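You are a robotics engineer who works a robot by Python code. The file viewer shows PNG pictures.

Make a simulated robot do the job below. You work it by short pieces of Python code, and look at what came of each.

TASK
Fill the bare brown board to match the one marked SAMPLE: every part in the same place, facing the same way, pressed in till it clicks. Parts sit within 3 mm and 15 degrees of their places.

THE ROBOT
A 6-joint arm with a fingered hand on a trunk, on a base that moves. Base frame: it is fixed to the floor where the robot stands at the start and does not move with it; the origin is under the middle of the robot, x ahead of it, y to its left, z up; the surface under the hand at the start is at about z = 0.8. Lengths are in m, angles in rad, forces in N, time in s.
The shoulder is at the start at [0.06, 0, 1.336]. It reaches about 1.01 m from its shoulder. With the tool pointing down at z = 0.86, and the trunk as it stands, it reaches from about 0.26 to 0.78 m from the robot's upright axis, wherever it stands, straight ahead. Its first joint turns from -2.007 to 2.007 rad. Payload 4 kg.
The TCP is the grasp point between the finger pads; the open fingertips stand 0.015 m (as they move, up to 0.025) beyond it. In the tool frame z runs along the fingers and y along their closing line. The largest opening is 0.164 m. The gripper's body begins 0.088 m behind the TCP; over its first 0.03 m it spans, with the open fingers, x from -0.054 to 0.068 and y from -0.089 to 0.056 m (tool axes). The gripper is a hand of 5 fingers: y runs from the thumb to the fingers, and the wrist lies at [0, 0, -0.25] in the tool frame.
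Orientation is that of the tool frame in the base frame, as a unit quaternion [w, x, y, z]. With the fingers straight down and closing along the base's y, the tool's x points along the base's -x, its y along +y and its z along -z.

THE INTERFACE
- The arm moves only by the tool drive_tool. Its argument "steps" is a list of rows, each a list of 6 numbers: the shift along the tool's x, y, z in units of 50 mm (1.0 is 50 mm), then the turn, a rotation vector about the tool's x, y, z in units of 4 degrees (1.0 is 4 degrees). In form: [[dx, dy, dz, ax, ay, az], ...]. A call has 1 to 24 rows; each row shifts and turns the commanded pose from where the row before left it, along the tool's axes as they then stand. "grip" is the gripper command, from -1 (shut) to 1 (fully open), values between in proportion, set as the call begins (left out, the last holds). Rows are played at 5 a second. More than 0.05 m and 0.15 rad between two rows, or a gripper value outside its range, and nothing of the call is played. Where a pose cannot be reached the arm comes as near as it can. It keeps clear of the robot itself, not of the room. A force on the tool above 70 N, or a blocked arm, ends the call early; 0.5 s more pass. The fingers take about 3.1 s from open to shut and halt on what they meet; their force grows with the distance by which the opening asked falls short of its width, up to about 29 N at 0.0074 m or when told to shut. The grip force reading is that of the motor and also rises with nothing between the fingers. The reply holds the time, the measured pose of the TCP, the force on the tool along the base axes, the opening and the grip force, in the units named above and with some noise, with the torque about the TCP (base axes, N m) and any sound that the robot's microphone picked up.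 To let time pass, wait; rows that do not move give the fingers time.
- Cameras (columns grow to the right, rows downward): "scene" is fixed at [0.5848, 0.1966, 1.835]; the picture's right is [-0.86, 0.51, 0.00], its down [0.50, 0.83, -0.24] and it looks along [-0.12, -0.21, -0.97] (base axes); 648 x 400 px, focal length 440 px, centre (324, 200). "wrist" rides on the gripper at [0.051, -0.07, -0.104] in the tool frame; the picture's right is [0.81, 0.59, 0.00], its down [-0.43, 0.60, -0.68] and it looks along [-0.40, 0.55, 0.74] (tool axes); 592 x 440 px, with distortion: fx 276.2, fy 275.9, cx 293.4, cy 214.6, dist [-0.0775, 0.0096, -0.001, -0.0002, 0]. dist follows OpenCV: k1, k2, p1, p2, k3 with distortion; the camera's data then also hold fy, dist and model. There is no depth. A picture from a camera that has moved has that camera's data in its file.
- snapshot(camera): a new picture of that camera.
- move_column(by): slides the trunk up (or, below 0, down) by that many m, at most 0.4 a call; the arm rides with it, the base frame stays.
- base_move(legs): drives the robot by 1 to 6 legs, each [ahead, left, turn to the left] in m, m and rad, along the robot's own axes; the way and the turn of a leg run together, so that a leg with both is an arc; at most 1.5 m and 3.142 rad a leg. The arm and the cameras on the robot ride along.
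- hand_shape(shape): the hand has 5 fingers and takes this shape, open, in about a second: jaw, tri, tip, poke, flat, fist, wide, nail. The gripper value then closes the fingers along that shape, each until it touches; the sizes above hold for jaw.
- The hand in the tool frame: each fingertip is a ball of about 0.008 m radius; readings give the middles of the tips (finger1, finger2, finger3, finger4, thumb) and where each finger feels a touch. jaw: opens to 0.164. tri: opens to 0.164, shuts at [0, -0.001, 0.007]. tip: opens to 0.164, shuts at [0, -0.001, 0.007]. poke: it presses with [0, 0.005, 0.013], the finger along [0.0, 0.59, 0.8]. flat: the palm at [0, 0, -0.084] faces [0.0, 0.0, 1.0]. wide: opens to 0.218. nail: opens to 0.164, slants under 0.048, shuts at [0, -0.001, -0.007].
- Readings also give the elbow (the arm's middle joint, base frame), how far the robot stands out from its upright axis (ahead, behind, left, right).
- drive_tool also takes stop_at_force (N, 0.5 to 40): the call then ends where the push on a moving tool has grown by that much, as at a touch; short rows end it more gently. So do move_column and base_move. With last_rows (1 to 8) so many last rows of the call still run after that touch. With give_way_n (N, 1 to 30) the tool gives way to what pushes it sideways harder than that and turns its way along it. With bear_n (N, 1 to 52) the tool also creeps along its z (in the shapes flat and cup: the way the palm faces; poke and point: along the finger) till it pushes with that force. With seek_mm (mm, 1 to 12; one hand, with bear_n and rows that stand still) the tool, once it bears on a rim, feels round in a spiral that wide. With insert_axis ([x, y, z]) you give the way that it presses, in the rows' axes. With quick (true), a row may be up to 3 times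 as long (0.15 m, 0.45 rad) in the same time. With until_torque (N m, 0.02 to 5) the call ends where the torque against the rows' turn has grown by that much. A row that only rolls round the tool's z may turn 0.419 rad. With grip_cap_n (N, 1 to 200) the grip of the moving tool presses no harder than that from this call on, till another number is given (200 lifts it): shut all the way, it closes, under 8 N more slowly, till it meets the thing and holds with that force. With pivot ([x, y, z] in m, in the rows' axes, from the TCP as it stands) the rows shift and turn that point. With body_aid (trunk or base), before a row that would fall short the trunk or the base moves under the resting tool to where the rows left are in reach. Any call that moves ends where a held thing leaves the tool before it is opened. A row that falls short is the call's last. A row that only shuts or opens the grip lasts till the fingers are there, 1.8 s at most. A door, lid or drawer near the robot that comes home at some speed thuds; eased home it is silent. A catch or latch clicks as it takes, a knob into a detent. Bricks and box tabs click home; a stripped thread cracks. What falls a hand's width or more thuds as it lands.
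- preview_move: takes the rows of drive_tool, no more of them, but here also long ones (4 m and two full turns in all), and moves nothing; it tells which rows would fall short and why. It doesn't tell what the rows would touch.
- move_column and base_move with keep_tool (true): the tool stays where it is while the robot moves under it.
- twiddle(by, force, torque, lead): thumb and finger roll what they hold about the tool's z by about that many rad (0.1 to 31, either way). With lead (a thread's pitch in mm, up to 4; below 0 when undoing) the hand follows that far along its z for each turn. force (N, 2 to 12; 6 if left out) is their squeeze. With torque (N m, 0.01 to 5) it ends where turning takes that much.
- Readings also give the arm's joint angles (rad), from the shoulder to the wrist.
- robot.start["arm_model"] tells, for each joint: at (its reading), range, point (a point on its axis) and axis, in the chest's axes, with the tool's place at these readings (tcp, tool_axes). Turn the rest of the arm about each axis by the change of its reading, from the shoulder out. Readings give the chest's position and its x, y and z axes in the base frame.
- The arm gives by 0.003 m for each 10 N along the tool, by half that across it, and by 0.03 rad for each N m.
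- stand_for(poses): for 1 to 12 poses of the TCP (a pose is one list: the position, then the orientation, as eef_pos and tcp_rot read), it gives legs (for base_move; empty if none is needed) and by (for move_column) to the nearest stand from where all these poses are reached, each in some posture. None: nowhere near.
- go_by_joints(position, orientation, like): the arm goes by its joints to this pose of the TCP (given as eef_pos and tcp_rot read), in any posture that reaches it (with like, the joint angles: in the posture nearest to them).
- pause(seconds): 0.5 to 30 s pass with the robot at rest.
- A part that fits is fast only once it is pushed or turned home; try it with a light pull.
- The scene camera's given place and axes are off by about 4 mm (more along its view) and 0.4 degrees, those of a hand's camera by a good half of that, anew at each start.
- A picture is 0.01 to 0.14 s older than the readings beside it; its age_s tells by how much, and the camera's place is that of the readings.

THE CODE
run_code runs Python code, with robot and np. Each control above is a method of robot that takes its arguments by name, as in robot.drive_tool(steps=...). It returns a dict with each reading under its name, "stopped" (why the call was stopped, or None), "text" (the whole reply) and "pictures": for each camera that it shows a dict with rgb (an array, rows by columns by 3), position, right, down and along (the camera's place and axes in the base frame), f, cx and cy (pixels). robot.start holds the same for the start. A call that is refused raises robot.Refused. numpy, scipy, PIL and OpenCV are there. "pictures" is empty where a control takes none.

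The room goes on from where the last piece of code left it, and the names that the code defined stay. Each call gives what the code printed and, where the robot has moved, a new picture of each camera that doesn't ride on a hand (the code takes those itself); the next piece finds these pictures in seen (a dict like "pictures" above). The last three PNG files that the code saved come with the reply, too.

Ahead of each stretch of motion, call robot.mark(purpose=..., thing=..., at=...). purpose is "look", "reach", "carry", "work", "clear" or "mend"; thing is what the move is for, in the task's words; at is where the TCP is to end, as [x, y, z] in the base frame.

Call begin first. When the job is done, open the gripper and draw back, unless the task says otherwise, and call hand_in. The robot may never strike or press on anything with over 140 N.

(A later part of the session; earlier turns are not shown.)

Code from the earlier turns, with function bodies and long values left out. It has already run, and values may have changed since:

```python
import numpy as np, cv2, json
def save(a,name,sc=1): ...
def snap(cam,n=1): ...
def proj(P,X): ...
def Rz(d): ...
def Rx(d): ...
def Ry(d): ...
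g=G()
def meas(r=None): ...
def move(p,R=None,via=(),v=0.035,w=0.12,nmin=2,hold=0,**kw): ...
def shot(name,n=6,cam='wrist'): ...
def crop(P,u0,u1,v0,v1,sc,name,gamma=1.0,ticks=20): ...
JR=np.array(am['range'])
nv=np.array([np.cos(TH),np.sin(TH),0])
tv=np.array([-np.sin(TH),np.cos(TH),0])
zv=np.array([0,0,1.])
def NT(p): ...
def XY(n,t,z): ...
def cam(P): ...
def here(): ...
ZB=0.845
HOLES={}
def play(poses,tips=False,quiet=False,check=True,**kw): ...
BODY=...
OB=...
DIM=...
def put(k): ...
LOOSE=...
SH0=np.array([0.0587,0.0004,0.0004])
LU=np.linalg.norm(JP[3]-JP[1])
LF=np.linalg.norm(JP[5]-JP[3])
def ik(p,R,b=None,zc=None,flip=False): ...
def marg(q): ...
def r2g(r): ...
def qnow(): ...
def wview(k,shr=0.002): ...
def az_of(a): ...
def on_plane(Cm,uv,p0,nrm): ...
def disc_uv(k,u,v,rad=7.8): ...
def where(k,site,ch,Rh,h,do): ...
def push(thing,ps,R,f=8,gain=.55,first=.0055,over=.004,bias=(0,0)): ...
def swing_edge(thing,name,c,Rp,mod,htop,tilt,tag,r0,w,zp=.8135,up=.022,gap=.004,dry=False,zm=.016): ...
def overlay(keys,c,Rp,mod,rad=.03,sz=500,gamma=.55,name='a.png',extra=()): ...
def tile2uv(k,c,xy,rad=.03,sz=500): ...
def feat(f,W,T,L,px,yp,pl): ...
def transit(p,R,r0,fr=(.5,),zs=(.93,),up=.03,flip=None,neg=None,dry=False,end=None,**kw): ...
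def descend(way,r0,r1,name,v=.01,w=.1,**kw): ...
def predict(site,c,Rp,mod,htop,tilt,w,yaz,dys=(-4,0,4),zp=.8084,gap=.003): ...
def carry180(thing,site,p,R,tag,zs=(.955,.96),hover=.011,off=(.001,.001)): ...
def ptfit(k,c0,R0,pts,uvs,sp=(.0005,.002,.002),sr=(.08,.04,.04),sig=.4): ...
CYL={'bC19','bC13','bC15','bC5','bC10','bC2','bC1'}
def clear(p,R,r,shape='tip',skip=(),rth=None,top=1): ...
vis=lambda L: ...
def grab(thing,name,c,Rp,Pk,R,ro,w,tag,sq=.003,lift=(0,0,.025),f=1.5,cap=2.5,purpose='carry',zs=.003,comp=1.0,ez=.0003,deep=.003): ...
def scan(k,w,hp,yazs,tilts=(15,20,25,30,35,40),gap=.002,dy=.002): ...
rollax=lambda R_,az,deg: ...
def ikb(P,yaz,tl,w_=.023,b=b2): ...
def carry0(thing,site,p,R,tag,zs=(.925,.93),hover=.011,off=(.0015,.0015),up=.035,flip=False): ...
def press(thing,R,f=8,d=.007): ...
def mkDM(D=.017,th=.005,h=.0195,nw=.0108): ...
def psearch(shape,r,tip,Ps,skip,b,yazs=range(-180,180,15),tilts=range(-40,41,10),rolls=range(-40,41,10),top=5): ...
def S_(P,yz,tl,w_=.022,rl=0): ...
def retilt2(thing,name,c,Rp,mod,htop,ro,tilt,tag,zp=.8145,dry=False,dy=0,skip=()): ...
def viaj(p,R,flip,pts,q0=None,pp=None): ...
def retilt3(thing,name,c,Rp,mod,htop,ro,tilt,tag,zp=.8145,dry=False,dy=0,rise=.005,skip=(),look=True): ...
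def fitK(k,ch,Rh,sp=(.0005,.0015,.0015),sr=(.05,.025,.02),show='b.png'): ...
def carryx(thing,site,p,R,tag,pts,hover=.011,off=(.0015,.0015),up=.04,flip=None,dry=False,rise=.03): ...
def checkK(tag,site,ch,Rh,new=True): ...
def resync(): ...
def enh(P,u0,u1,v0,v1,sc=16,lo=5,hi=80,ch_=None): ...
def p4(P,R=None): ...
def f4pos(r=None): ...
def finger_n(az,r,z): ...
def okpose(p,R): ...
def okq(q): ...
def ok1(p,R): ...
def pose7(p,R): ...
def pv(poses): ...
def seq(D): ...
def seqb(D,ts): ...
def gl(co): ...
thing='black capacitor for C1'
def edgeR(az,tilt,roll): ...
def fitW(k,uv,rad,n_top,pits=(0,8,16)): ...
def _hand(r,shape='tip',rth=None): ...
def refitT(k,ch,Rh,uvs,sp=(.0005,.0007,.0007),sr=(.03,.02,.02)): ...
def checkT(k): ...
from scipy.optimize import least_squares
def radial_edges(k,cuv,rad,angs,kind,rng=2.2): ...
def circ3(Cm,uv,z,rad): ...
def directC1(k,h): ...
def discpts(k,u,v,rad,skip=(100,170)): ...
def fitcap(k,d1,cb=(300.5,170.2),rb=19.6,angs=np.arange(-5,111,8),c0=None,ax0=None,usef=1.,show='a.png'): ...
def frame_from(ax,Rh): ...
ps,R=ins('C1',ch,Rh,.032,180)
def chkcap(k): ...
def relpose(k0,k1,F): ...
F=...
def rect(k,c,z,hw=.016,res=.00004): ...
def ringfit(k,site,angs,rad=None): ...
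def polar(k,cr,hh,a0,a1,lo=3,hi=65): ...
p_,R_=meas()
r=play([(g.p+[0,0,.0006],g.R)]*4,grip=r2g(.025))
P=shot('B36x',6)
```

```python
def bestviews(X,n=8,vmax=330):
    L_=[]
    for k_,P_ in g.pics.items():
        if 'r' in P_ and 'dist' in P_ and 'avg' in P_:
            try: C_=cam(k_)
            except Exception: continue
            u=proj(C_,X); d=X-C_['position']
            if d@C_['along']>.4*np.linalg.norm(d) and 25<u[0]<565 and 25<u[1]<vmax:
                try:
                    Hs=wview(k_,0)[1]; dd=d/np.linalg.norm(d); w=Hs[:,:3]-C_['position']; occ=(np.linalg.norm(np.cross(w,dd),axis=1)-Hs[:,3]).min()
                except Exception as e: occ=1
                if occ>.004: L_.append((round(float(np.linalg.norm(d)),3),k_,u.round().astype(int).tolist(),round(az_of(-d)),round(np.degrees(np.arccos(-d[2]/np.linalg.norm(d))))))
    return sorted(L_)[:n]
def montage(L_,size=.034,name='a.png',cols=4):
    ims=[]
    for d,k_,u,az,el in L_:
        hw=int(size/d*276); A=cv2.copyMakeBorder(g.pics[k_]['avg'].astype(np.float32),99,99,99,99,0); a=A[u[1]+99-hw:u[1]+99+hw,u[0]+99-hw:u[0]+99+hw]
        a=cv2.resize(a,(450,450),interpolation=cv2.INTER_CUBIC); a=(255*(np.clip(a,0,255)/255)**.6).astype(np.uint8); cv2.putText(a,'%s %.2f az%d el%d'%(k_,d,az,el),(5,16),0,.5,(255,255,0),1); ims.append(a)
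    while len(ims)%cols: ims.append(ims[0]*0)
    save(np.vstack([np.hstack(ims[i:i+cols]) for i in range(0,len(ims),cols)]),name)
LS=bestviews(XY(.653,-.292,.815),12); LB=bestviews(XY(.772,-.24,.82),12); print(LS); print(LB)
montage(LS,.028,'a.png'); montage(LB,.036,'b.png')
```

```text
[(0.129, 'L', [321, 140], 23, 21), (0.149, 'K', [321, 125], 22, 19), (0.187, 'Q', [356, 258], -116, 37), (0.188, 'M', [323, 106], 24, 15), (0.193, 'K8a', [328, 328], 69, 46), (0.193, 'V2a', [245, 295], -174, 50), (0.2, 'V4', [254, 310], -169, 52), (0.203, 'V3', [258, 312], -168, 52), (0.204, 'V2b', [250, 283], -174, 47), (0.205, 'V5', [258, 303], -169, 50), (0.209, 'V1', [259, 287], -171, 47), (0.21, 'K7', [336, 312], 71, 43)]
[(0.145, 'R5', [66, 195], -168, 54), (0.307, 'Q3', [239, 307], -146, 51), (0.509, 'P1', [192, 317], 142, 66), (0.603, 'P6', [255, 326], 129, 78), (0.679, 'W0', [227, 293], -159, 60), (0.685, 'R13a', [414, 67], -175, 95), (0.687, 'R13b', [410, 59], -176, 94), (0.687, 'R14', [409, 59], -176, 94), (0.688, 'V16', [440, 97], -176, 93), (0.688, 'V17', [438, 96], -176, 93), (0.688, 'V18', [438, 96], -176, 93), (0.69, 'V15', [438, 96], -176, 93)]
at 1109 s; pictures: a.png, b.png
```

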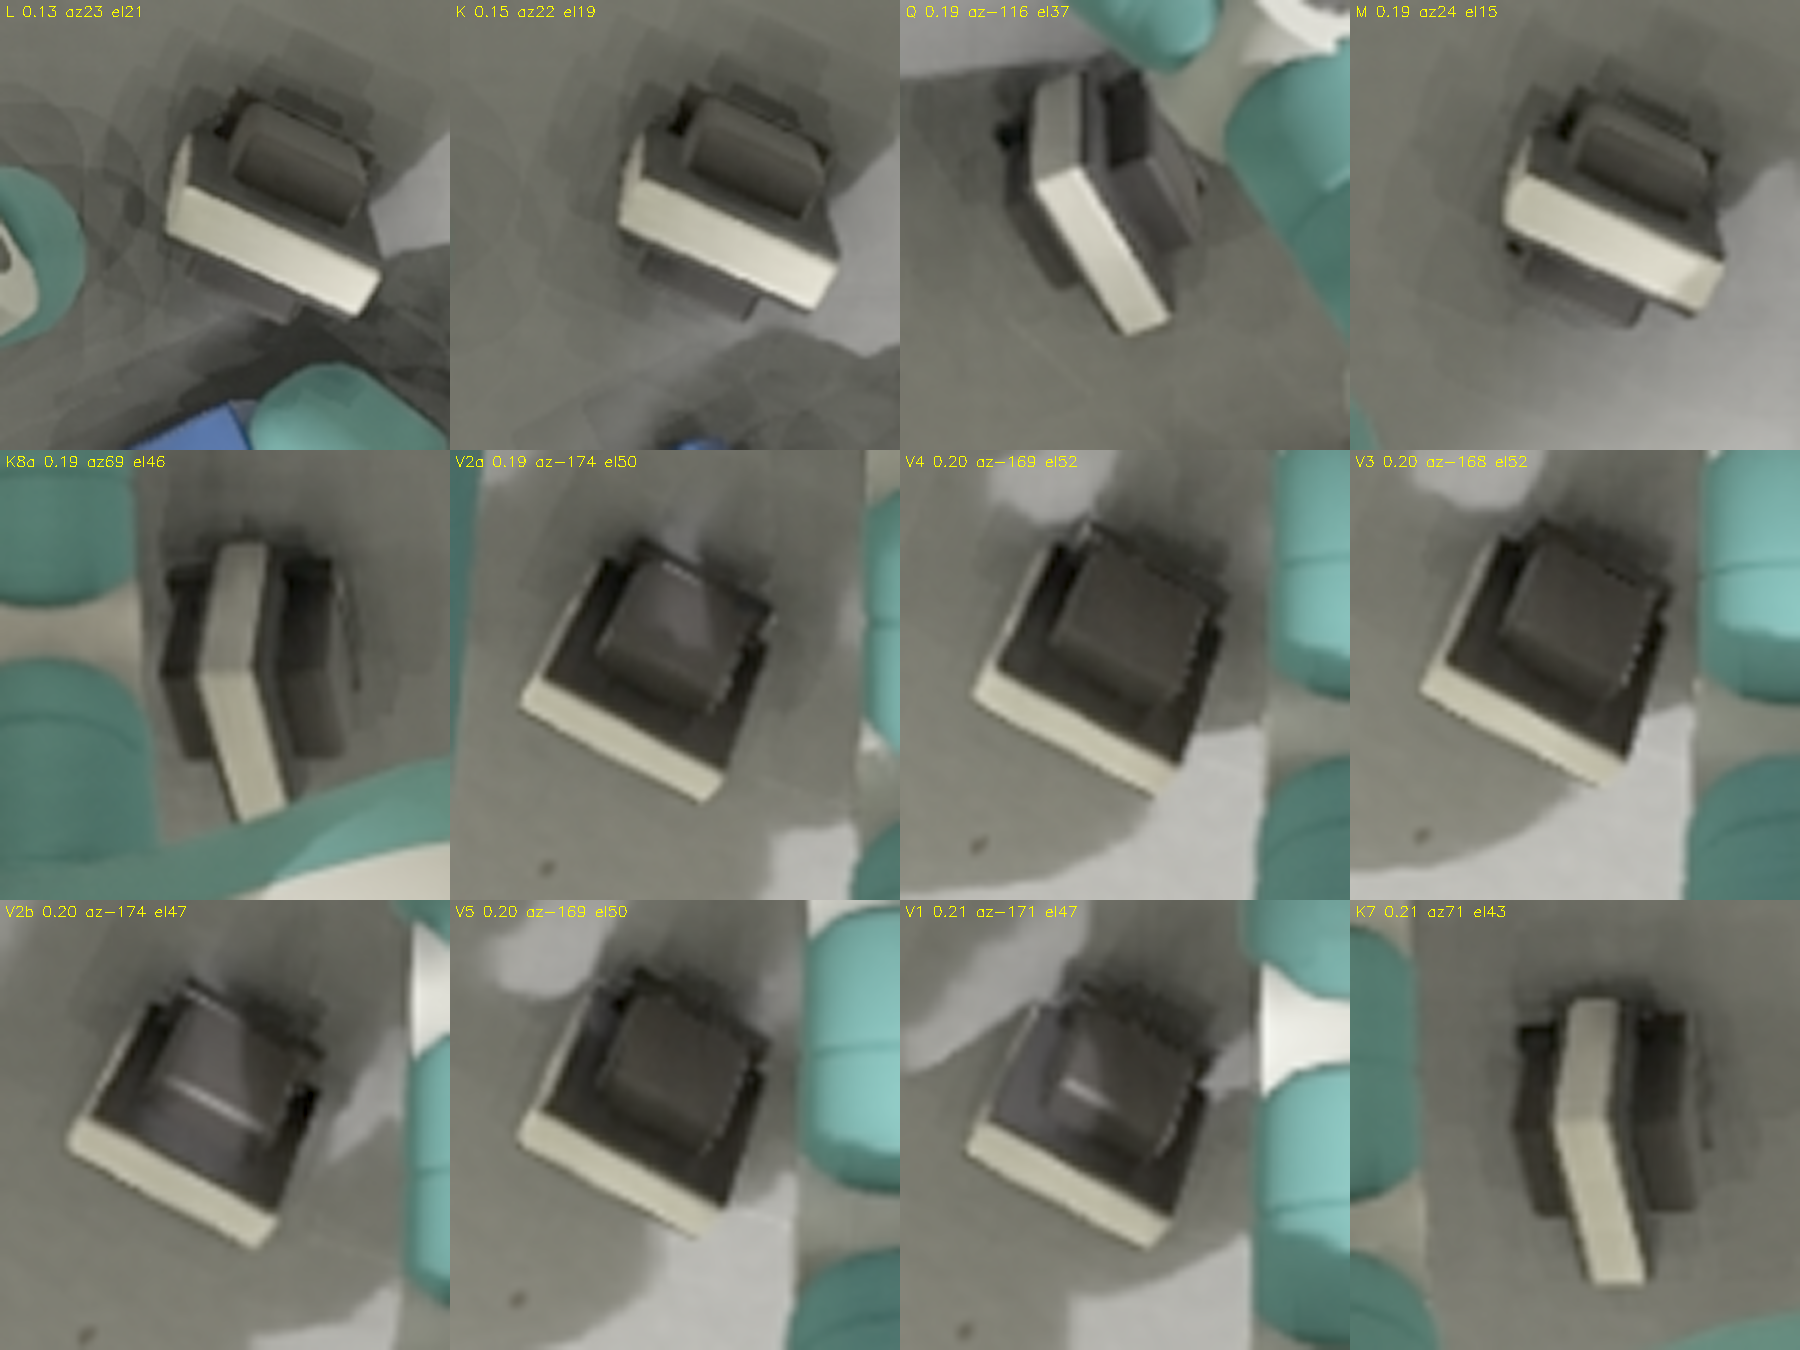

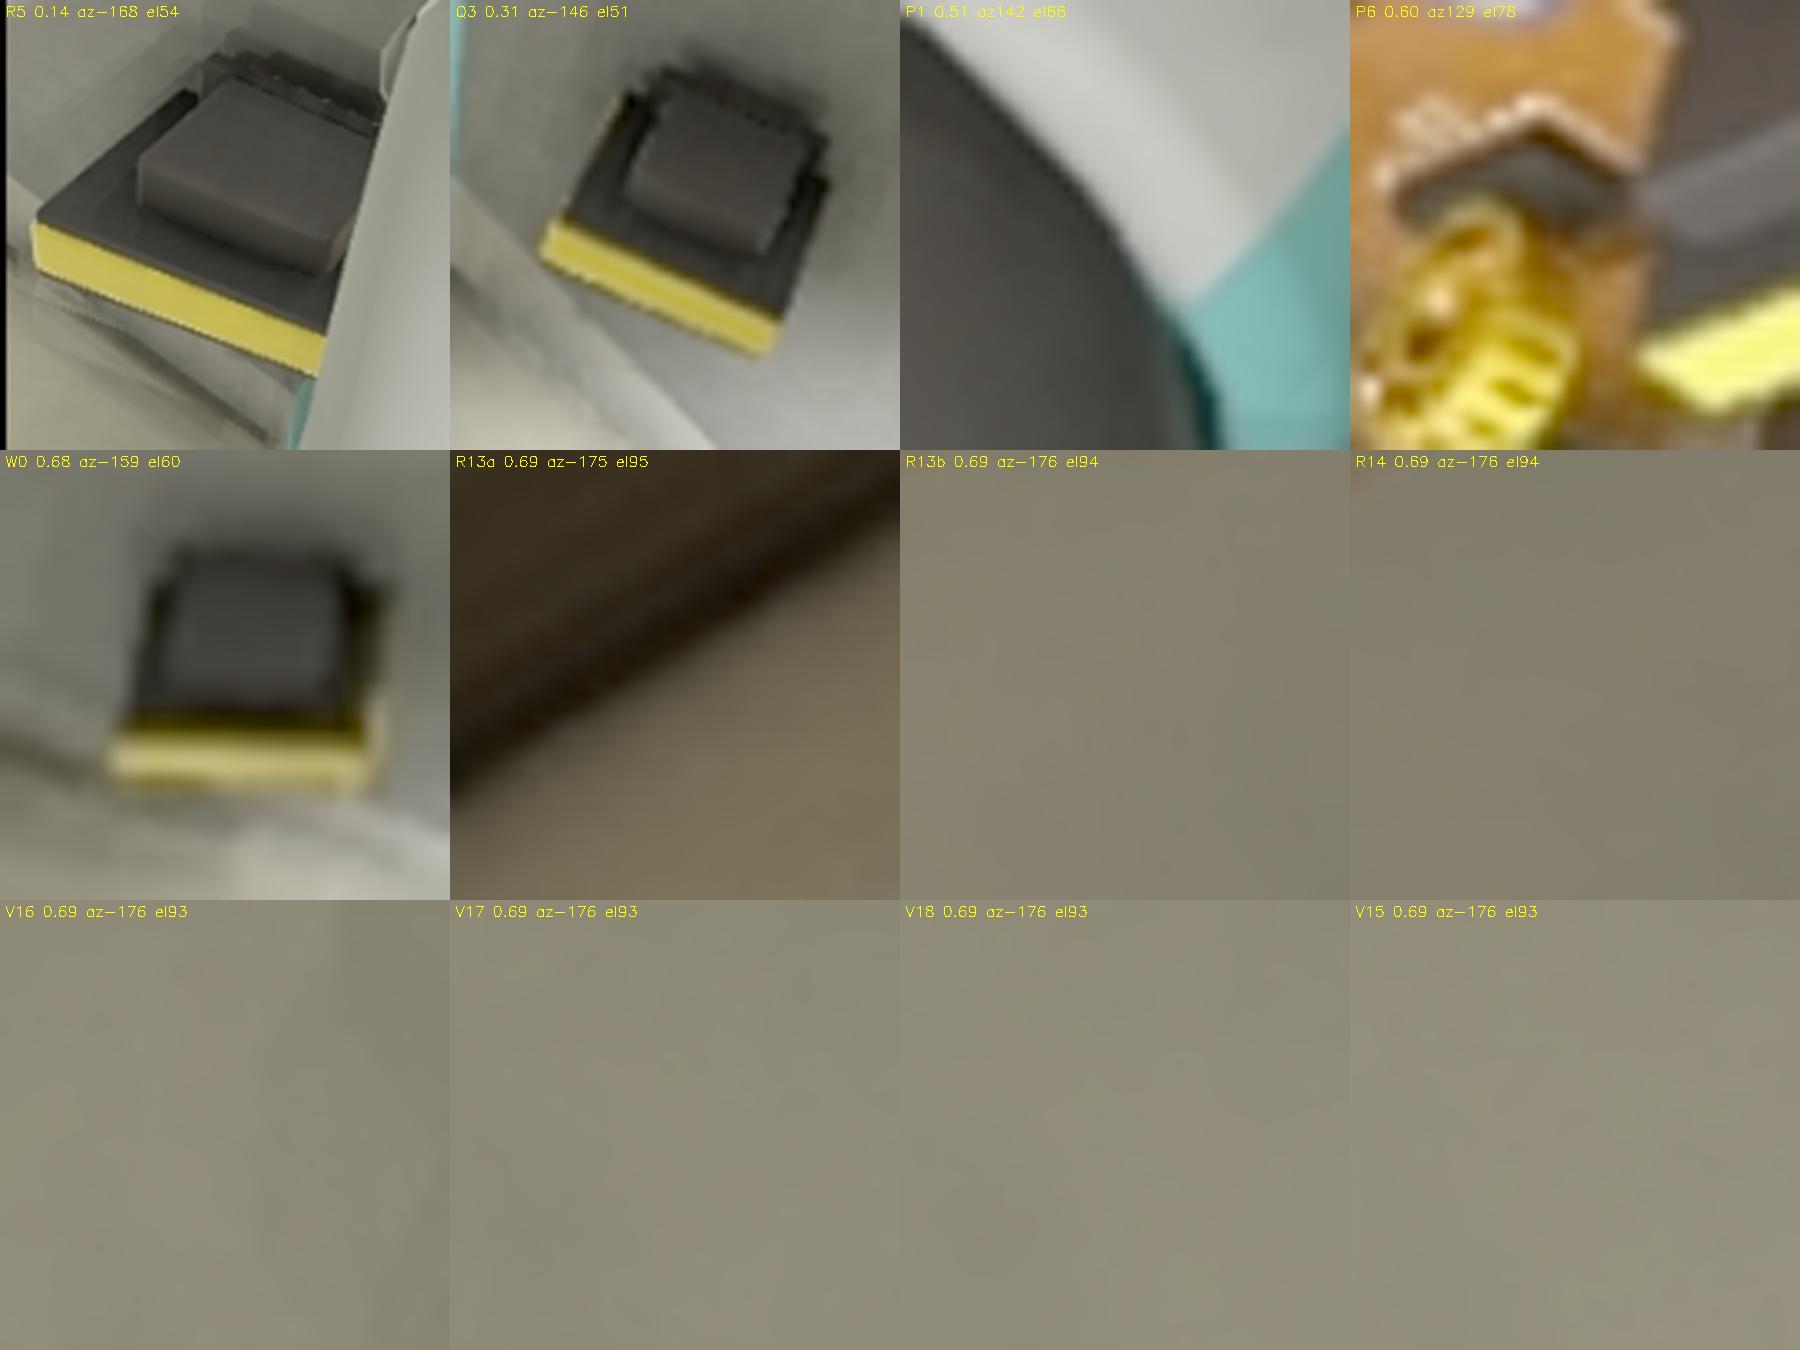

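```python
def m2uv(L_,size,i,xy,cols=4):
    d,k_,u,_,_=L_[i]; hw=int(size/d*276); sc=450/(2*hw); xy=np.array(xy,float)-[450*(i%cols),450*(i//cols)]
    return k_,(xy+.5)/sc-.5+np.array(u)-hw
obsS=[m2uv(LS,.028,0,[(186,184),(381,270),(358,315),(167,228)]),m2uv(LS,.028,1,[(640,181),(836,264),(812,310),(619,225)]),m2uv(LS,.028,2,[(1036,181),(1083,167),(1170,317),(1127,335)]),
      m2uv(LS,.028,3,[(1522,181),(1722,263),(1703,311),(1505,226)]),m2uv(LS,.028,4,[(200,672),(251,669),(219,545),(265,543)]),m2uv(LS,.028,11,[(1557,1122),(1608,1119),(1645,1282),(1594,1283),(1568,1000),(1617,999)]),m2uv(LS,.028,5,[(535,680),(723,777),(706,802),(521,702)])]
SG=np.array([[sx,sy,sz] for sz in(0,-1) for sx in(-.5,.5) for sy in(-.5,.5)])
def fitband(obs,x0,sig=None,camsd=.001):
    """x: top-centre n,t,z, az, leanx, leany, w,b,h"""
    cams=[cam(k_) for k_,_ in obs]
    def W(x): R_=Rz(x[3])@np.array([nv,tv,zv]).T@Rx(x[4])@Ry(x[5]); return XY(*x[:3])+(SG*x[6:9])@R_.T,R_
    def res(x):
        X,_=W(x); o=[]
        for j,(C_,(k_,uv)) in enumerate(zip(cams,obs)):
            q=proj(C_,X+x[9+3*j:12+3*j]); i=np.linalg.norm(q[None]-uv[:,None],axis=2).argmin(1); o.append((q[i]-uv).ravel()/.4)
        o.append(x[9:]/camsd)
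        if sig is not None: o.append((x[:9]-x0)/sig)
        return np.concatenate(o)
    s=least_squares(res,np.r_[x0,np.zeros(3*len(obs))],loss='soft_l1',x_scale=[1e-3]*3+[1]*3+[1e-3]*(3+3*len(obs))); return s,W
best=min((fitband(obsS,np.array([.653,-.292,.824,az,0,0,.025,.006,.02])) for az in range(50,120,10)),key=lambda o:o[0].cost); s=best[0]
print(s.x[:9].round(4),s.cost,np.sqrt(np.diag(np.linalg.inv(s.jac.T@s.jac)))[:9].round(4)); xS=s.x[:9].copy(); print((s.x[9:]*1e3).round(1))
print(OB['ltrS'],OB['ltrB'])
```

```text
[ 0.6554 -0.2958  0.8234 87.9063  1.7578 -0.1149  0.024   0.0055  0.0204] 16.613402829667375 [0.0005 0.0006 0.0007 0.2988 0.5759 0.5595 0.0002 0.0001 0.0004]
[ 0.3 -0.8  0.2  0.8 -1.1 -0.6 -0.9  0.1 -0.2 -0.8 -0.   0.2  0.1  0.3 -0.4  0.6  0.2  0.  -0.2  1.2  0.8]
(array([ 0.7112, -0.0789,  0.8135]), array([[ 0.9521, -0.3057,  0.    ],
       [ 0.3057,  0.9521,  0.    ],
       [ 0.    ,  0.    ,  1.    ]]), array([0.011 , 0.0125, 0.0135])) (array([0.8084, 0.0075, 0.817 ]), array([[ 0.6717, -0.7408,  0.    ],
       [ 0.7408,  0.6717,  0.    ],
       [ 0.    ,  0.    ,  1.    ]]), array([0.014, 0.019, 0.018]))
at 1109 s; pictures: none, as the robot has not moved
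```

```python
obsB=[m2uv(LB,.036,0,[(35,222),(33,262)]),m2uv(LB,.036,1,[(551,222),(781,322),(766,357),(539,253)])]
Sc=snap('scene',8); g.pics['S1109']=Sc; crop(Sc,175,235,220,305,10,'a.png',.7,10)
for k_ in sorted(OB):
    if k_[0]=='b' and k_[1:] in HOLES: print(k_,np.round(HOLES[k_[1:]],4),DIM[k_[1:]],end=' | ')
```

```text
@lru_cache(4000)
bC1 [0.4018 0.116  0.01  ] (21.7, 21.7, 34) | bC10 [ 0.3616 -0.065   0.0074] (16, 16, 24.5) | bC11 [0.3224 0.1146 0.02  ] (25.3, 10.2, 18.6) | bC13 [0.3222 0.0293 0.0056] (12.5, 12.5, 20) | bC15 [ 0.3218 -0.062   0.0054] (12.5, 12.5, 20) | bC19 [ 0.2844 -0.0122  0.0054] (12.5, 12.5, 20) | bC2 [0.4015 0.0741 0.0096] (21.7, 21.7, 34) | bC5 [ 0.4013 -0.063   0.0076] (16, 16, 24.5) | bD7 [0.3623 0.0741 0.0147] (22, 5.5, 18) | bF17 [0.2847 0.0751 0.0223] (25.5, 9.5, 13.8) | bJ16 [0.2848 0.1174 0.0076] (16.6, 12.6, 15.5) | bJ20 [ 0.2842 -0.0578  0.0151] (24, 12, 17) | bK18 [0.2845 0.0294 0.0117] (18.7, 14.5, 15.2) | bL14 [ 0.3221 -0.0162  0.0138] (21.3, 11.3, 25.4) | bL9 [ 0.3614 -0.0243  0.0141] (21.3, 11.3, 25.4) | bQ3 [0.4017 0.0292 0.0184] (23, 16.5, 30) | bQ4 [ 0.4014 -0.0186  0.0179] (23, 16.5, 30) | bV12 [0.3222 0.0707 0.0074] (17.6, 6, 19.8) |
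at 1109 s; pictures: a.png
```

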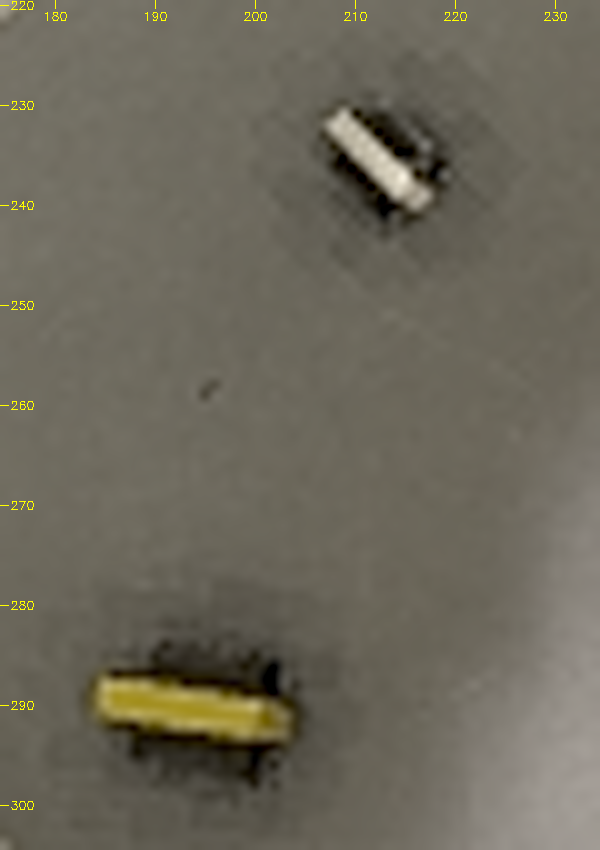

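```python
Cs=cam('S1109')
for nm_,uvs,z_ in(('S',[(207.8,231.4),(215.5,238.2)],.8234),('B',[(184.0,289.2),(200.3,290.9)],.833)):
    X=np.array([NT(on_plane(Cs,u,XY(0,0,z_),zv)) for u in uvs]); d=X[1]-X[0]; print(nm_,X.mean(0),np.linalg.norm(d),np.degrees(np.arctan2(d[1],d[0])))
s,W=fitband(obsB,np.array([.772,-.24,.833,120,0,0,.036,.008,.03]),sig=np.array([.004,.004,.002,5,1,1,.002,.001,.003])); print(s.x[:9].round(4),s.cost); xB=s.x[:9].copy()
```

```text
S [ 0.6538 -0.2962  0.8234] 0.02471998437222182 90.74929001353894
B [ 0.7711 -0.2384  0.833 ] 0.036818354724411445 125.18938205596511
[  0.7728  -0.2373   0.8311 121.0391  -0.6076   0.6428   0.0363   0.0074   0.03  ] 5.6586807977036475
at 1109 s; pictures: none, as the robot has not moved
```

```python
print([ (k_,NT(OB[k_][0]).round(3),OB[k_][2].round(3)) for k_ in OB if k_[0] not in 'bs' or k_ in('body',) ]); print(BODY.round(3))
```

```text
[('table', array([ 0.557, -0.1  ,  0.785]), array([0.342, 1.1  , 0.015])), ('plate', array([ 0.386, -0.252,  0.806]), array([0.126, 0.115, 0.006])), ('holder', array([0.346, 0.027, 0.818]), array([0.083, 0.124, 0.027])), ('pcb1', array([ 0.308, -0.491,  0.798]), array([0.05 , 0.049, 0.008])), ('pcb1p', array([ 0.308, -0.491,  0.806]), array([0.048, 0.039, 0.016])), ('pcb1c', array([ 0.315, -0.478,  0.815]), array([0.015, 0.012, 0.025])), ('pcb2', array([ 0.535, -0.504,  0.801]), array([0.052, 0.075, 0.011])), ('card', array([ 0.73 , -0.609,  0.92 ]), array([0.1  , 0.191, 0.13 ])), ('wall', array([ 0.865, -0.1  ,  1.195]), array([0.035, 1.1  , 0.405])), ('ltrS', array([ 0.653, -0.292,  0.814]), array([0.011, 0.012, 0.013])), ('ltrB', array([ 0.772, -0.24 ,  0.817]), array([0.014, 0.019, 0.018])), ('pcb2c', array([ 0.57 , -0.509,  0.812]), array([0.017, 0.07 , 0.021])), ('gbox',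 array([0.478, 0.4  , 0.845]), array([0.034, 0.06 , 0.055])), ('card2', array([0.73 , 0.345, 0.825]), array([0.1  , 0.155, 0.035])), ('redbox', array([0.365, 0.545, 0.885]), array([0.085, 0.105, 0.095])), ('card2b', array([0.736, 0.345, 0.955]), array([0.094, 0.155, 0.095]))]
[[ 0.04   0.013 -0.102  0.014]
 [ 0.025  0.034 -0.102  0.014]
 [ 0.     0.042 -0.102  0.014]
 [-0.025  0.034 -0.102  0.014]
 [-0.04   0.013 -0.102  0.014]
 [-0.04  -0.013 -0.102  0.014]
 [-0.025 -0.034 -0.102  0.014]
 [-0.    -0.042 -0.102  0.014]
 [ 0.025 -0.034 -0.102  0.014]
 [ 0.04  -0.013 -0.102  0.014]
 [ 0.04   0.013 -0.122  0.014]
 [ 0.025  0.034 -0.122  0.014]
 [ 0.     0.042 -0.122  0.014]
 [-0.025  0.034 -0.122  0.014]
 [-0.04   0.013 -0.122  0.014]
 [-0.04  -0.013 -0.122  0.014]
 [-0.025 -0.034 -0.122  0.014]
 [-0.    -0.042 -0.122  0.014]
 [ 0.025 -0.034 -0.122  0.014]
 [ 0.04  -0.013 -0.122  0.014]
 [ 0.029  0.009 -0.145  0.015]
 [ 0.018  0.024 -0.145  0.015]
 [ 0.     0.03  -0.145  0.015]
 [-0.018  0.024 -0.145  0.015]
 [-0.029  0.009 -0.145  0.015]
 [-0.029 -0.009 -0.145  0.015]
 [-0.018 -0.024 -0.145  0.015]
 [-0.    -0.03  -0.145  0.015]
 [ 0.018 -0.024 -0.145  0.015]
 [ 0.029 -0.009 -0.145  0.015]
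 [ 0.024  0.008 -0.18   0.015]
 [ 0.015  0.02  -0.18   0.015]
 [ 0.     0.025 -0.18   0.015]
 [-0.015  0.02  -0.18   0.015]
 [-0.024  0.008 -0.18   0.015]
 [-0.024 -0.008 -0.18   0.015]
 [-0.015 -0.02  -0.18   0.015]
 [-0.    -0.025 -0.18   0.015]
 [ 0.015 -0.02  -0.18   0.015]
 [ 0.024 -0.008 -0.18   0.015]
 [ 0.029  0.009 -0.215  0.015]
 [ 0.018  0.024 -0.215  0.015]
 [ 0.     0.03  -0.215  0.015]
 [-0.018  0.024 -0.215  0.015]
 [-0.029  0.009 -0.215  0.015]
 [-0.029 -0.009 -0.215  0.015]
 [-0.018 -0.024 -0.215  0.015]
 [-0.    -0.03  -0.215  0.015]
 [ 0.018 -0.024 -0.215  0.015]
 [ 0.029 -0.009 -0.215  0.015]
 [ 0.034  0.011 -0.25   0.02 ]
 [ 0.021  0.029 -0.25   0.02 ]
 [ 0.     0.036 -0.25   0.02 ]
 [-0.021  0.029 -0.25   0.02 ]
 [-0.034  0.011 -0.25   0.02 ]
 [-0.034 -0.011 -0.25   0.02 ]
 [-0.021 -0.029 -0.25   0.02 ]
 [-0.    -0.036 -0.25   0.02 ]
 [ 0.021 -0.029 -0.25   0.02 ]
 [ 0.034 -0.011 -0.25   0.02 ]
 [ 0.056 -0.077 -0.114  0.019]
 [ 0.04  -0.055 -0.14   0.012]]
at 1109 s; pictures: none, as the robot has not moved
```

```python
NTZ=np.array([nv,tv,zv]).T
def PF(az): return NTZ@Rz(az)
def gripT(kind,L,hp,lean,pitch,sgn=1,across=False):
    """returns (p,R) of the tool in the part frame (x length, z up, origin at the base centre) and r at contact"""
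    if kind=='pinch':
        r=(L+.015)/1.902; T=np.array([0,-r,.007]); Fp=np.array([sgn*.588*r,.809*r,.007]); M=(T+Fp)/2; e=(Fp-T)/np.linalg.norm(Fp-T)
    elif kind=='trip': r=L/2+.0075; M=np.array([0,0,.007]); e=np.array([0,1.,0])
    elif kind=='tripw': r=(L+.015)/1.809; M=np.array([0,-.0955*r,.007]); e=np.array([0,1.,0])
    else: r=(L/2+.0075)/.588; M=np.array([0,.809*r,.007]); e=np.array([1.,0,0])
    zt=np.array([0,0,-1.]); A=np.array([e,np.cross(zt,e),zt])   # part axes in tool frame (rows)
    R=Ry(pitch)@Rx(lean)@A
    if across: R=Rz(90)@R
    return np.array([0,0,hp])-R@M,R,r
def place(c,az,G): Rp=PF(az); return c+Rp@G[0],Rp@G[1]
def gsearch(site,name,c,az0,opts,bpick,bsite,top=14,dr=.0025):
    H=XY(HOLES[site][0],HOLES[site][1],ZB); out=[]
    for o in opts:
        G=gripT(*o); r=G[2]; dro=dr/(.588 if o[0]=='sc' else 1); pk=[]
        for az in(az0,az0+180):
            p,R=place(c,az,G); cl=clear(p,R,r+dro+.002,'tip',skip=('l'+name,))
            if cl[0]>2: pk.append((cl,az%360,round(max(marg(ik(p,R,b=bpick,flip=f)) for f in(False,True)),2)))
        if not pk: continue
        for az in(90,270):
            p,R=place(H,az,G); cl=min(clear(p,R,r-.001,'tip'),clear(p,R,r+dro,'tip'))
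            if cl[0]>1.5:
                m=round(max(marg(ik(p,R,b=bsite,flip=f)) for f in(False,True)),2); out.append((min(cl[0],max(pk)[0][0],6)-.06*abs(o[3])*(o[0]!='sc')-.12*abs(o[4]),o,pk,az,round(az_of(R[:,1])),cl,m))
    out.sort(key=lambda x:-x[0]); return out
bF=np.r_[XY(.02,-.12,0)[:2],0]
cB_=XY(.772,-.238,.8); cS_=XY(.655,-.296,.8)
opts=[('pinch',.036,hp,ln,pt,sg) for hp in(.02,.025) for ln in range(-25,26,5) for pt in(-10,0,10) for sg in(1,-1)]
o1=gsearch('T8','trB',cB_,122,opts,bF,bF)
for x in o1[:14]: print(x[1:])
opts=[('trip',.036,hp,ln,pt) for hp in(.02,) for ln in range(-20,21,5) for pt in(-20,-10,0,10,20)]+[('tripw',.027,hp,ln,pt,1,True) for hp in(.02,) for ln in range(-20,21,5) for pt in(-20,-10,0,10,20)]
o2=gsearch('T8','trB',cB_,122,opts,bF,bF); print()
for x in o2[:8]: print(x[1:])
opts=[('sc',L,hp,ln,pt,1,ac) for L,ac,hp in((.036,False,.025),(.027,True,.02)) for ln in range(-50,51,5) for pt in(-10,0,10)]
o3=gsearch('T8','trB',cB_,122,opts,bF,bF); print()
for x in o3[:8]: print(x[1:])
```

```text
(('sc', 0.036, 0.025, -10, 0, 1, False), [((3.3, 'table', 'th'), 122, np.float64(0.41))], 270, 180, (2.4, 'bD7', 'f3'), np.float64(0.05))
(('sc', 0.036, 0.025, -5, 0, 1, False), [((10.6, 'table', 'th'), 122, np.float64(0.29))], 270, 180, (2.3, 'bD7', 'f3'), np.float64(0.14))
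(('sc', 0.036, 0.025, 0, 0, 1, False), [((7.4, 'wall', 'f3'), 122, np.float64(0.08))], 270, 180, (2.1, 'bD7', 'f3'), np.float64(0.33))
(('sc', 0.036, 0.025, 5, 0, 1, False), [((3.7, 'wall', 'f3'), 122, -1)], 90, 0, (1.9, 'bD7', 'f2'), np.float64(0.41))
(('sc', 0.036, 0.025, 5, 0, 1, False), [((3.7, 'wall', 'f3'), 122, -1)], 270, 180, (1.9, 'bD7', 'f3'), np.float64(0.11))
(('sc', 0.036, 0.025, -10, 10, 1, False), [((3.3, 'table', 'f1'), 122, np.float64(0.61))], 270, -178, (2.1, 'bL9', 'f2'), np.float64(0.62))
(('sc', 0.036, 0.025, -5, 10, 1, False), [((9.6, 'table', 'f1'), 122, np.float64(0.52))], 270, -179, (2.1, 'bL9', 'f2'), np.float64(0.55))
(('sc', 0.036, 0.025, 0, 10, 1, False), [((12.4, 'wall', 'f3'), 122, np.float64(0.41))], 270, 180, (2.1, 'bL9', 'f2'), np.float64(0.49))
at 1109 s; pictures: none, as the robot has not moved
```

```python
H8=XY(HOLES['T8'][0],HOLES['T8'][1],ZB)
def rep(o,c=cB_,az0=122,H=H8,name='trB',dr=.0025,shape='tip'):
    G=gripT(*o); r=G[2]; dro=dr/(.588 if o[0]=='sc' else 1); s=str(o)
    for az in(az0,az0+180):
        p,R=place(c,az,G); s+=' P%d y%d %s %.2f'%(az,az_of(R[:,1]),clear(p,R,r+dro+.002,shape,skip=('l'+name,)),max(marg(ik(p,R,b=bF,flip=f)) for f in(False,True)))
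    for az in(90,270):
        p,R=place(H,az,G); s+=' S%d y%d %s'%(az,az_of(R[:,1]),min(clear(p,R,r-.001,shape),clear(p,R,r+dro,shape)))
    print(s)
for sg in(1,-1):
    for ln in(-15,-8,0,8,15): rep(('pinch',.036,.025,ln,0,sg))
for ln in(-15,0,15): rep(('trip',.036,.022,ln,0))
for pt in(-25,-12,0,12,25): rep(('tripw',.027,.02,0,pt,1,True))
for ln in(-35,-20,-10,0,10,20,35): rep(('sc',.036,.026,ln,0))
```

```text
('pinch', 0.036, 0.025, -15, 0, 1) P122 y104 (-39.7, 'wall', 'f4') 0.28 P302 y-75 (-46.7, 'wall', 'body') -1.00 S90 y72 (-3.4, 'bQ3', 'f3') S270 y-107 (2.0, 'bD7', 'th')
('pinch', 0.036, 0.025, -8, 0, 1) P122 y104 (-39.6, 'wall', 'f4') -1.00 P302 y-75 (-43.3, 'wall', 'f1') -1.00 S90 y72 (-5.2, 'bQ3', 'f3') S270 y-107 (2.1, 'bD7', 'th')
('pinch', 0.036, 0.025, 0, 0, 1) P122 y103 (-39.9, 'wall', 'f4') -1.00 P302 y-76 (-44.1, 'wall', 'f1') -1.00 S90 y71 (-5.5, 'bQ3', 'f3') S270 y-108 (2.1, 'bD7', 'th')
('pinch', 0.036, 0.025, 8, 0, 1) P122 y104 (-39.1, 'wall', 'f4') -1.00 P302 y-75 (-42.9, 'wall', 'f1') 0.16 S90 y72 (-5.2, 'bQ3', 'f3') S270 y-107 (2.2, 'bD7', 'th')
('pinch', 0.036, 0.025, 15, 0, 1) P122 y104 (-54.7, 'wall', 'body') -1.00 P302 y-75 (-38.8, 'wall', 'f1') 0.37 S90 y72 (-5.5, 'bQ3', 'f3') S270 y-107 (1.0, 'bL14', 'f3')
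('pinch', 0.036, 0.025, -15, 0, -1) P122 y139 (-38.8, 'wall', 'f4') 0.07 P302 y-40 (-54.7, 'wall', 'body') -1.00 S90 y107 (-0.4, 'bC13', 'f2') S270 y-72 (-4.1, 'bQ4', 'f2')
('pinch', 0.036, 0.025, -8, 0, -1) P122 y139 (-42.9, 'wall', 'f4') 0.16 P302 y-40 (-35.0, 'wall', 'body') -1.00 S90 y107 (-0.8, 'bC13', 'f2') S270 y-72 (-0.5, 'bQ4', 'f2')
('pinch', 0.036, 0.025, 0, 0, -1) P122 y140 (-44.1, 'wall', 'f4') -1.00 P302 y-39 (-19.7, 'wall', 'f2') -1.00 S90 y108 (0.3, 'bC13', 'f2') S270 y-71 (0.2, 'bQ3', 'f2')
('pinch', 0.036, 0.025, 8, 0, -1) P122 y139 (-43.3, 'wall', 'f4') -1.00 P302 y-40 (-13.8, 'wall', 'f2') -1.00 S90 y107 (2.1, 'bD7', 'f3') S270 y-72 (0.4, 'bQ3', 'f2')
('pinch', 0.036, 0.025, 15, 0, -1) P122 y139 (-46.7, 'wall', 'body') -1.00 P302 y-40 (-7.8, 'wall', 'f2') 0.28 S90 y107 (2.0, 'bD7', 'f3') S270 y-72 (1.3, 'bQ3', 'f2')
('trip', 0.036, 0.022, -15, 0) P122 y122 (-39.3, 'wall', 'f4') 0.31 P302 y-58 (-52.4, 'wall', 'body') -1.00 S90 y89 (2.1, 'bL9', 'th') S270 y-90 (-2.9, 'bQ4', 'f2')
('trip', 0.036, 0.022, 0, 0) P122 y122 (-39.7, 'wall', 'f4') -1.00 P302 y-58 (-28.5, 'wall', 'f1') -1.00 S90 y89 (2.1, 'bL9', 'th') S270 y-90 (0.6, 'bD7', 'th')
('trip', 0.036, 0.022, 15, 0) P122 y122 (-52.4, 'wall', 'body') -1.00 P302 y-58 (-21.3, 'wall', 'f1') 0.31 S90 y89 (-3.2, 'bC2', 'f3') S270 y-90 (0.6, 'bD7', 'th')
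('tripw', 0.027, 0.02, 0, -25, 1, True) P122 y-148 (-48.0, 'wall', 'body') -1.00 P302 y31 (2.2, 'table', 'th') 0.48 S90 y179 (-10.3, 'bQ3', 'th') S270 y0 (-7.7, 'bC13', 'th')
('tripw', 0.027, 0.02, 0, -12, 1, True) P122 y-148 (-44.9, 'wall', 'body') -1.00 P302 y31 (-3.2, 'wall', 'f3') 0.19 S90 y179 (-8.7, 'bQ3', 'th') S270 y0 (-3.7, 'bC13', 'th')
('tripw', 0.027, 0.02, 0, 0, 1, True) P122 y-148 (-53.9, 'wall', 'body') -1.00 P302 y31 (-12.1, 'wall', 'f3') -1.00 S90 y179 (-3.7, 'bQ3', 'th') S270 y0 (-2.0, 'bQ3', 'f2')
('tripw', 0.027, 0.02, 0, 12, 1, True) P122 y-148 (-37.5, 'wall', 'f1') 0.23 P302 y31 (-44.5, 'wall', 'body') -1.00 S90 y179 (1.7, 'bL14', 'f2') S270 y0 (-2.3, 'bQ3', 'f2')
('tripw', 0.027, 0.02, 0, 25, 1, True) P122 y-148 (-32.2, 'wall', 'f1') 0.49 P302 y31 (-49.1, 'wall', 'body') -1.00 S90 y179 (-2.9, 'bL14', 'f2') S270 y0 (-5.8, 'bQ4', 'f3')
('sc', 0.036, 0.026, -35, 0) P122 y31 (-20.0, 'table', 'th') 0.62 P302 y-148 (-49.5, 'wall', 'body') -1.00 S90 y0 (-28.4, 'holder', 'th') S270 y180 (-10.6, 'holder', 'th')
('sc', 0.036, 0.026, -20, 0) P122 y31 (-10.0, 'table', 'th') 0.55 P302 y-148 (-54.8, 'wall', 'body') -1.00 S90 y0 (-13.0, 'bK18', 'th') S270 y180 (-4.3, 'holder', 'th')
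('sc', 0.036, 0.026, -10, 0) P122 y31 (4.3, 'table', 'th') 0.41 P302 y-148 (-53.4, 'wall', 'body') -1.00 S90 y0 (-13.3, 'bK18', 'th') S270 y180 (3.1, 'bD7', 'f3')
('sc', 0.036, 0.026, 0, 0) P122 y31 (7.4, 'wall', 'f3') 0.09 P302 y-148 (-42.4, 'wall', 'body') -1.00 S90 y0 (0.8, 'bK18', 'th') S270 y180 (2.7, 'bD7', 'f3')
('sc', 0.036, 0.026, 10, 0) P122 y31 (-6.1, 'wall', 'body') -1.00 P302 y-148 (-41.5, 'wall', 'body') -1.00 S90 y0 (2.3, 'bD7', 'f2') S270 y180 (2.3, 'bD7', 'f3')
('sc', 0.036, 0.026, 20, 0) P122 y31 (-43.0, 'wall', 'body') -1.00 P302 y-148 (-44.9, 'wall', 'body') 0.28 S90 y0 (2.0, 'bD7', 'f2') S270 y180 (2.0, 'bD7', 'f3')
('sc', 0.036, 0.026, 35, 0) P122 y31 (-53.6, 'wall', 'body') -1.00 P302 y-148 (-41.3, 'wall', 'f1') 0.55 S90 y0 (1.3, 'bC2', 'f2') S270 y180 (1.5, 'bD7', 'f3')
at 1109 s; pictures: none, as the robot has not moved
```

```python
H6=XY(HOLES['L6'][0],HOLES['L6'][1],ZB)
OBs=dict(OB); put('T8'); tb=OB.pop('ltrB')
for ln in(-10,0,10):
    for pt in(-10,0,10): rep(('trip',.025,.015,ln,pt),cS_,88,H6,'trS')
for ln in(10,25,35): rep(('sc',.025,.017,ln,0),cS_,88,H6,'trS')
OB.pop('bT8'); OB['ltrB']=tb
GB=gripT('sc',.036,.025,-6,0); GS=gripT('trip',.025,.015,0,0)
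PZ=[place(cB_,122,GB),place(H8,270,GB),place(cS_,268,GS),place(cS_,88,GS),place(H6,270,GS)]
print(JR, SH0, LU, LF)
for nb in(-.118,-.06,-.02,.01):
  for tb_ in(-.054,-.12,-.2):
    for zc in(1.4188,1.30):
        b=np.r_[XY(nb,tb_,0)[:2],0]; print(nb,tb_,zc,[[round(float(marg(ik(p,R,b=b,zc=zc,flip=f))),2) for f in(False,True)] for p,R in PZ])
```

```text
('trip', 0.025, 0.015, -10, -10) P88 y88 (-0.5, 'table', 'f1') 0.59 P268 y-91 (-0.5, 'table', 'f1') 0.45 S90 y89 (-4.9, 'bD7', 'th') S270 y-90 (-1.1, 'bC2', 'f2')
('trip', 0.025, 0.015, -10, 0) P88 y88 (5.5, 'table', 'f2') 0.91 P268 y-91 (5.5, 'table', 'f2') 0.40 S90 y89 (-3.3, 'bD7', 'th') S270 y-90 (-4.3, 'bC2', 'f2')
('trip', 0.025, 0.015, -10, 10) P88 y88 (2.1, 'table', 'f2') 0.94 P268 y-91 (2.1, 'table', 'f2') 0.27 S90 y89 (-0.7, 'bD7', 'th') S270 y-90 (-9.2, 'bC2', 'f2')
('trip', 0.025, 0.015, 0, -10) P88 y88 (3.7, 'table', 'th') 0.62 P268 y-91 (3.7, 'table', 'th') 0.74 S90 y89 (-4.3, 'bD7', 'th') S270 y-90 (4.1, 'holder', 'th')
('trip', 0.025, 0.015, 0, 0) P88 y88 (8.0, 'table', 'f2') 0.71 P268 y-91 (8.0, 'table', 'f2') 0.71 S90 y89 (-3.3, 'bD7', 'th') S270 y-90 (-1.7, 'bC2', 'f2')
('trip', 0.025, 0.015, 0, 10) P88 y88 (4.6, 'table', 'f2') 0.74 P268 y-91 (4.6, 'table', 'f2') 0.62 S90 y89 (-0.7, 'bD7', 'th') S270 y-90 (-4.6, 'bC2', 'f2')
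('trip', 0.025, 0.015, 10, -10) P88 y88 (-0.5, 'table', 'f4') 0.27 P268 y-91 (-0.5, 'table', 'f4') 0.94 S90 y89 (-4.4, 'bD7', 'th') S270 y-90 (4.1, 'holder', 'th')
('trip', 0.025, 0.015, 10, 0) P88 y88 (5.5, 'table', 'f3') 0.40 P268 y-91 (5.5, 'table', 'f3') 0.91 S90 y89 (-3.3, 'bD7', 'th') S270 y-90 (4.0, 'bC2', 'f2')
('trip', 0.025, 0.015, 10, 10) P88 y88 (2.1, 'table', 'f3') 0.45 P268 y-91 (2.1, 'table', 'f3') 0.84 S90 y89 (-0.7, 'bD7', 'th') S270 y-90 (-1.4, 'bC2', 'f2')
('sc', 0.025, 0.017, 10, 0) P88 y-2 (9.1, 'table', 'f2') 0.62 P268 y178 (-3.2, 'card', 'f1') 0.22 S90 y0 (-1.1, 'bD7', 'f3') S270 y180 (-1.1, 'bC1', 'th')
('sc', 0.025, 0.017, 25, 0) P88 y-2 (7.9, 'table', 'f2') -1.00 P268 y178 (-2.9, 'card', 'f1') 0.56 S90 y0 (-4.3, 'bC2', 'f3') S270 y180 (-1.0, 'bD7', 'f2')
('sc', 0.025, 0.017, 35, 0) P88 y-2 (0.7, 'wall', 'body') -1.00 P268 y178 (-2.6, 'card', 'f1') 0.15 S90 y0 (-7.7, 'bC2', 'f3') S270 y180 (-1.1, 'bD7', 'f2')
[[-1.9548  1.9548]
 [-0.3142  2.7053]
 [ 0.      0.    ]
 [ 0.0349  2.5656]
 [-2.8623  2.8623]
 [-1.4137  1.4137]
 [-3.002   3.002 ]] [0.0587 0.0004 0.0004] 0.35485115189329736 0.40603627916726853
-0.118 -0.054 1.4188 [[-1.0, -1.0], [0.01, -0.22], [-1.0, -1.0], [-1.0, -1.0], [0.84, 0.84]]
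-0.118 -0.054 1.3 [[-1.0, -1.0], [0.02, -0.24], [-1.0, -1.0], [-1.0, -1.0], [0.64, 0.64]]
-0.118 -0.12 1.4188 [[-1.0, -1.0], [0.11, -0.2], [-1.0, -1.0], [-1.0, -1.0], [0.89, 0.95]]
-0.118 -0.12 1.3 [[-1.0, -1.0], [0.12, -0.21], [-1.0, -1.0], [-1.0, -1.0], [0.74, 0.74]]
-0.118 -0.2 1.4188 [[-1.0, -1.0], [0.24, -0.18], [-1.0, -1.0], [-1.0, -1.0], [0.76, 0.98]]
-0.118 -0.2 1.3 [[-1.0, -1.0], [0.25, -0.19], [0.07, 0.07], [0.07, 0.07], [0.76, -0.28]]
-0.06 -0.054 1.4188 [[-1.0, -1.0], [-0.01, -0.18], [-1.0, -1.0], [-1.0, -1.0], [0.68, 0.68]]
-0.06 -0.054 1.3 [[-1.0, -1.0], [0.02, -0.22], [0.4, 0.4], [0.4, -0.28], [0.48, 0.48]]
-0.06 -0.12 1.4188 [[-1.0, -1.0], [0.1, -0.15], [-1.0, -1.0], [-1.0, -1.0], [0.79, 0.79]]
-0.06 -0.12 1.3 [[-1.0, -1.0], [0.14, -0.19], [0.55, 0.55], [0.55, 0.55], [0.58, 0.58]]
-0.06 -0.2 1.4188 [[-1.0, -1.0], [0.24, -0.13], [0.21, 0.21], [0.21, -0.28], [0.69, 0.9]]
-0.06 -0.2 1.3 [[-0.01, -0.21], [0.27, -0.17], [0.64, 0.64], [0.64, -0.28], [0.69, 0.75]]
-0.02 -0.054 1.4188 [[-1.0, -1.0], [-0.06, -0.12], [0.27, -0.28], [0.27, -0.28], [0.59, -0.28]]
-0.02 -0.054 1.3 [[0.25, -0.18], [0.02, -0.19], [0.66, 0.66], [0.66, 0.66], [0.38, -0.28]]
-0.02 -0.12 1.4188 [[-1.0, -1.0], [0.06, -0.08], [0.46, 0.46], [0.46, -0.28], [0.69, 0.69]]
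-0.02 -0.12 1.3 [[0.42, -0.18], [0.14, -0.15], [0.72, -0.28], [0.72, -0.28], [0.48, 0.48]]
-0.02 -0.2 1.4188 [[-1.0, -1.0], [0.23, -0.08], [0.56, 0.56], [0.56, 0.56], [0.63, -0.28]]
-0.02 -0.2 1.3 [[0.51, -0.19], [0.29, -0.14], [0.76, 0.76], [0.76, -0.28], [0.63, -0.28]]
0.01 -0.054 1.4188 [[-1.0, -1.0], [-0.09, 0.04], [0.52, 0.52], [0.52, -0.28], [0.52, -0.28]]
0.01 -0.054 1.3 [[0.53, -0.17], [0.01, -0.16], [0.75, 0.75], [0.75, 0.75], [0.3, 0.3]]
0.01 -0.12 1.4188 [[0.2, -0.18], [-0.03, 0.04], [0.65, 0.65], [0.65, 0.65], [0.62, 0.62]]
0.01 -0.12 1.3 [[0.64, -0.17], [0.13, -0.12], [0.8, 0.8], [0.8, -0.28], [0.42, 0.42]]
0.01 -0.2 1.4188 [[0.33, -0.18], [0.19, -0.01], [0.74, 0.74], [0.74, -0.28], [0.59, 0.79]]
0.01 -0.2 1.3 [[0.71, -0.18], [0.29, -0.11], [0.84, 0.84], [0.84, -0.28], [0.59, 0.59]]
at 1109 s; pictures: none, as the robot has not moved
```

```python
seenb={}
for k_,P_ in g.pics.items():
    if 'r' in P_ and 'robot x, y, heading' in P_['r']:
        b=P_['r']['robot x, y, heading']; key=tuple(NT(np.r_[b[:2],0])[:2].round(2)); seenb.setdefault(key,[]).append((k_,round(P_['r']['chest position'][2],2)))
for k_,v in seenb.items(): print(k_,len(v),v[0],v[-1])
GS=gripT('trip',.025,.015,10,-5)
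PZ=[place(cB_,122,GB),place(H8,270,GB),place(cS_,268,GS),place(H6,270,GS)]
for nb,tb_,zc in((-.02,-.2,1.32),(-.01,-.17,1.33),(.01,-.2,1.4188)):
    b=np.r_[XY(nb,tb_,0)[:2],0]; print(nb,tb_,zc)
    for p,R in PZ: print('  ',[(ik(p,R,b=b,zc=zc,flip=f).round(2).tolist(),round(float(marg(ik(p,R,b=b,zc=zc,flip=f))),2)) for f in(False,True)])
print(qnow())
```

```text
(np.float64(0.0), np.float64(-0.0)) 9 ('W0', 1.33) ('E', 1.33)
(np.float64(-0.12), np.float64(0.04)) 6 ('F', 1.33) ('SH', 1.33)
(np.float64(-0.02), np.float64(-0.01)) 67 ('I', 1.34) ('O12b', 1.34)
(np.float64(-0.1), np.float64(-0.13)) 38 ('Q2', 1.42) ('V19', 1.42)
(np.float64(-0.09), np.float64(0.02)) 47 ('O13', 1.42) ('B17a', 1.42)
(np.float64(-0.12), np.float64(-0.05)) 36 ('B10', 1.42) ('B36x', 1.42)
(np.float64(-0.09), np.float64(0.14)) 59 ('B26a', 1.42) ('G7', 1.42)
(np.float64(0.01), np.float64(-0.11)) 59 ('R1', 1.42) ('S1028', 1.42)
-0.02 -0.2 1.32
   [([-0.23, 1.48, 0.0, 0.8, 0.09, 0.77, -0.7], 0.45), ([-0.23, 1.48, 0.0, 0.8, -3.05, -0.77, 2.44], -0.19)]
   [([-0.87, 0.93, 0.0, 1.92, 0.15, 0.38, -2.73], 0.28), ([-0.87, 0.93, 0.0, 1.92, -2.99, -0.38, 0.42], -0.13)]
   [([-0.22, 1.23, 0.0, 1.4, -0.23, 0.34, 1.71], 1.05), ([-0.22, 1.23, 0.0, 1.4, 2.91, -0.34, -1.43], -0.05)]
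   [([-1.21, 0.96, 0.0, 1.92, -0.72, 0.29, -3.12], -0.12), ([-1.21, 0.96, 0.0, 1.92, 2.42, -0.29, 0.02], 0.44)]
-0.01 -0.17 1.33
   [([-0.19, 1.49, 0.0, 0.83, 0.1, 0.75, -0.75], 0.48), ([-0.19, 1.49, 0.0, 0.83, -3.04, -0.75, 2.39], -0.18)]
   [([-0.82, 0.94, 0.0, 1.98, 0.17, 0.31, -2.79], 0.21), ([-0.82, 0.94, 0.0, 1.98, -2.97, -0.31, 0.35], -0.11)]
   [([-0.16, 1.25, 0.0, 1.4, -0.21, 0.31, 1.65], 1.05), ([-0.16, 1.25, 0.0, 1.4, 2.93, -0.31, -1.49], -0.06)]
   [([-1.19, 0.96, 0.0, 2.0, -0.94, 0.24, -2.92], 0.08), ([-1.19, 0.96, 0.0, 2.0, 2.2, -0.24, 0.22], 0.57)]
0.01 -0.2 1.4188
   [([-0.23, 1.69, 0.0, 0.68, 0.1, 0.69, -0.71], 0.33), ([-0.23, 1.69, 0.0, 0.68, -3.04, -0.69, 2.43], -0.18)]
   [([-0.91, 1.18, 0.0, 1.83, 0.27, 0.22, -2.81], 0.19), ([-0.91, 1.18, 0.0, 1.83, -2.87, -0.22, 0.33], -0.01)]
   [([-0.21, 1.45, 0.0, 1.3, -0.33, 0.23, 1.81], 0.95), ([-0.21, 1.45, 0.0, 1.3, 2.81, -0.23, -1.33], 0.05)]
   [([-1.27, 1.21, 0.0, 1.8, -1.09, 0.22, -2.69], 0.32), ([-1.27, 1.21, 0.0, 1.8, 2.05, -0.22, 0.46], 0.69)]
[-0.7818  1.2166  0.      1.7496 -1.7159  0.1572 -0.9379]
at 1109 s; pictures: none, as the robot has not moved
```

```python
b0=np.array(g.last['robot x, y, heading']); zc0=g.last['chest position'][2]
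def shifted(p,nb,tb_,zc): return p-XY(nb,tb_,0)+np.r_[b0[:2],0]+[0,0,zc0-zc]
for nb,tb_,zc in((.01,-.12,1.33),(-.01,-.14,1.32),(-.01,-.17,1.33),(-.02,-.2,1.32)):
    print(nb,tb_,zc,[ok1(shifted(p+[0,0,h_],nb,tb_,zc),R) for p,R in PZ for h_ in(0,.06)])
print(robot.stand_for(poses=[pose7(p,R) for p,R in PZ])['text'])
```

```text
0.01 -0.12 1.33 ['.', '.', '.', '.', 'X', 'X', '.', '.']
-0.01 -0.14 1.32 ['.', '.', '.', '.', 'X', 'X', '.', '.']
-0.01 -0.17 1.33 ['.', '.', '.', '.', 'X', 'X', '.', '.']
-0.02 -0.2 1.32 ['.', '.', '.', '.', 'X', 'X', '.', 'X']
legs: [[0.225, 0.075, 0.0], [0.0, 0.0, -0.262]]
by: -0.1
at 1109 s; pictures: scene
```

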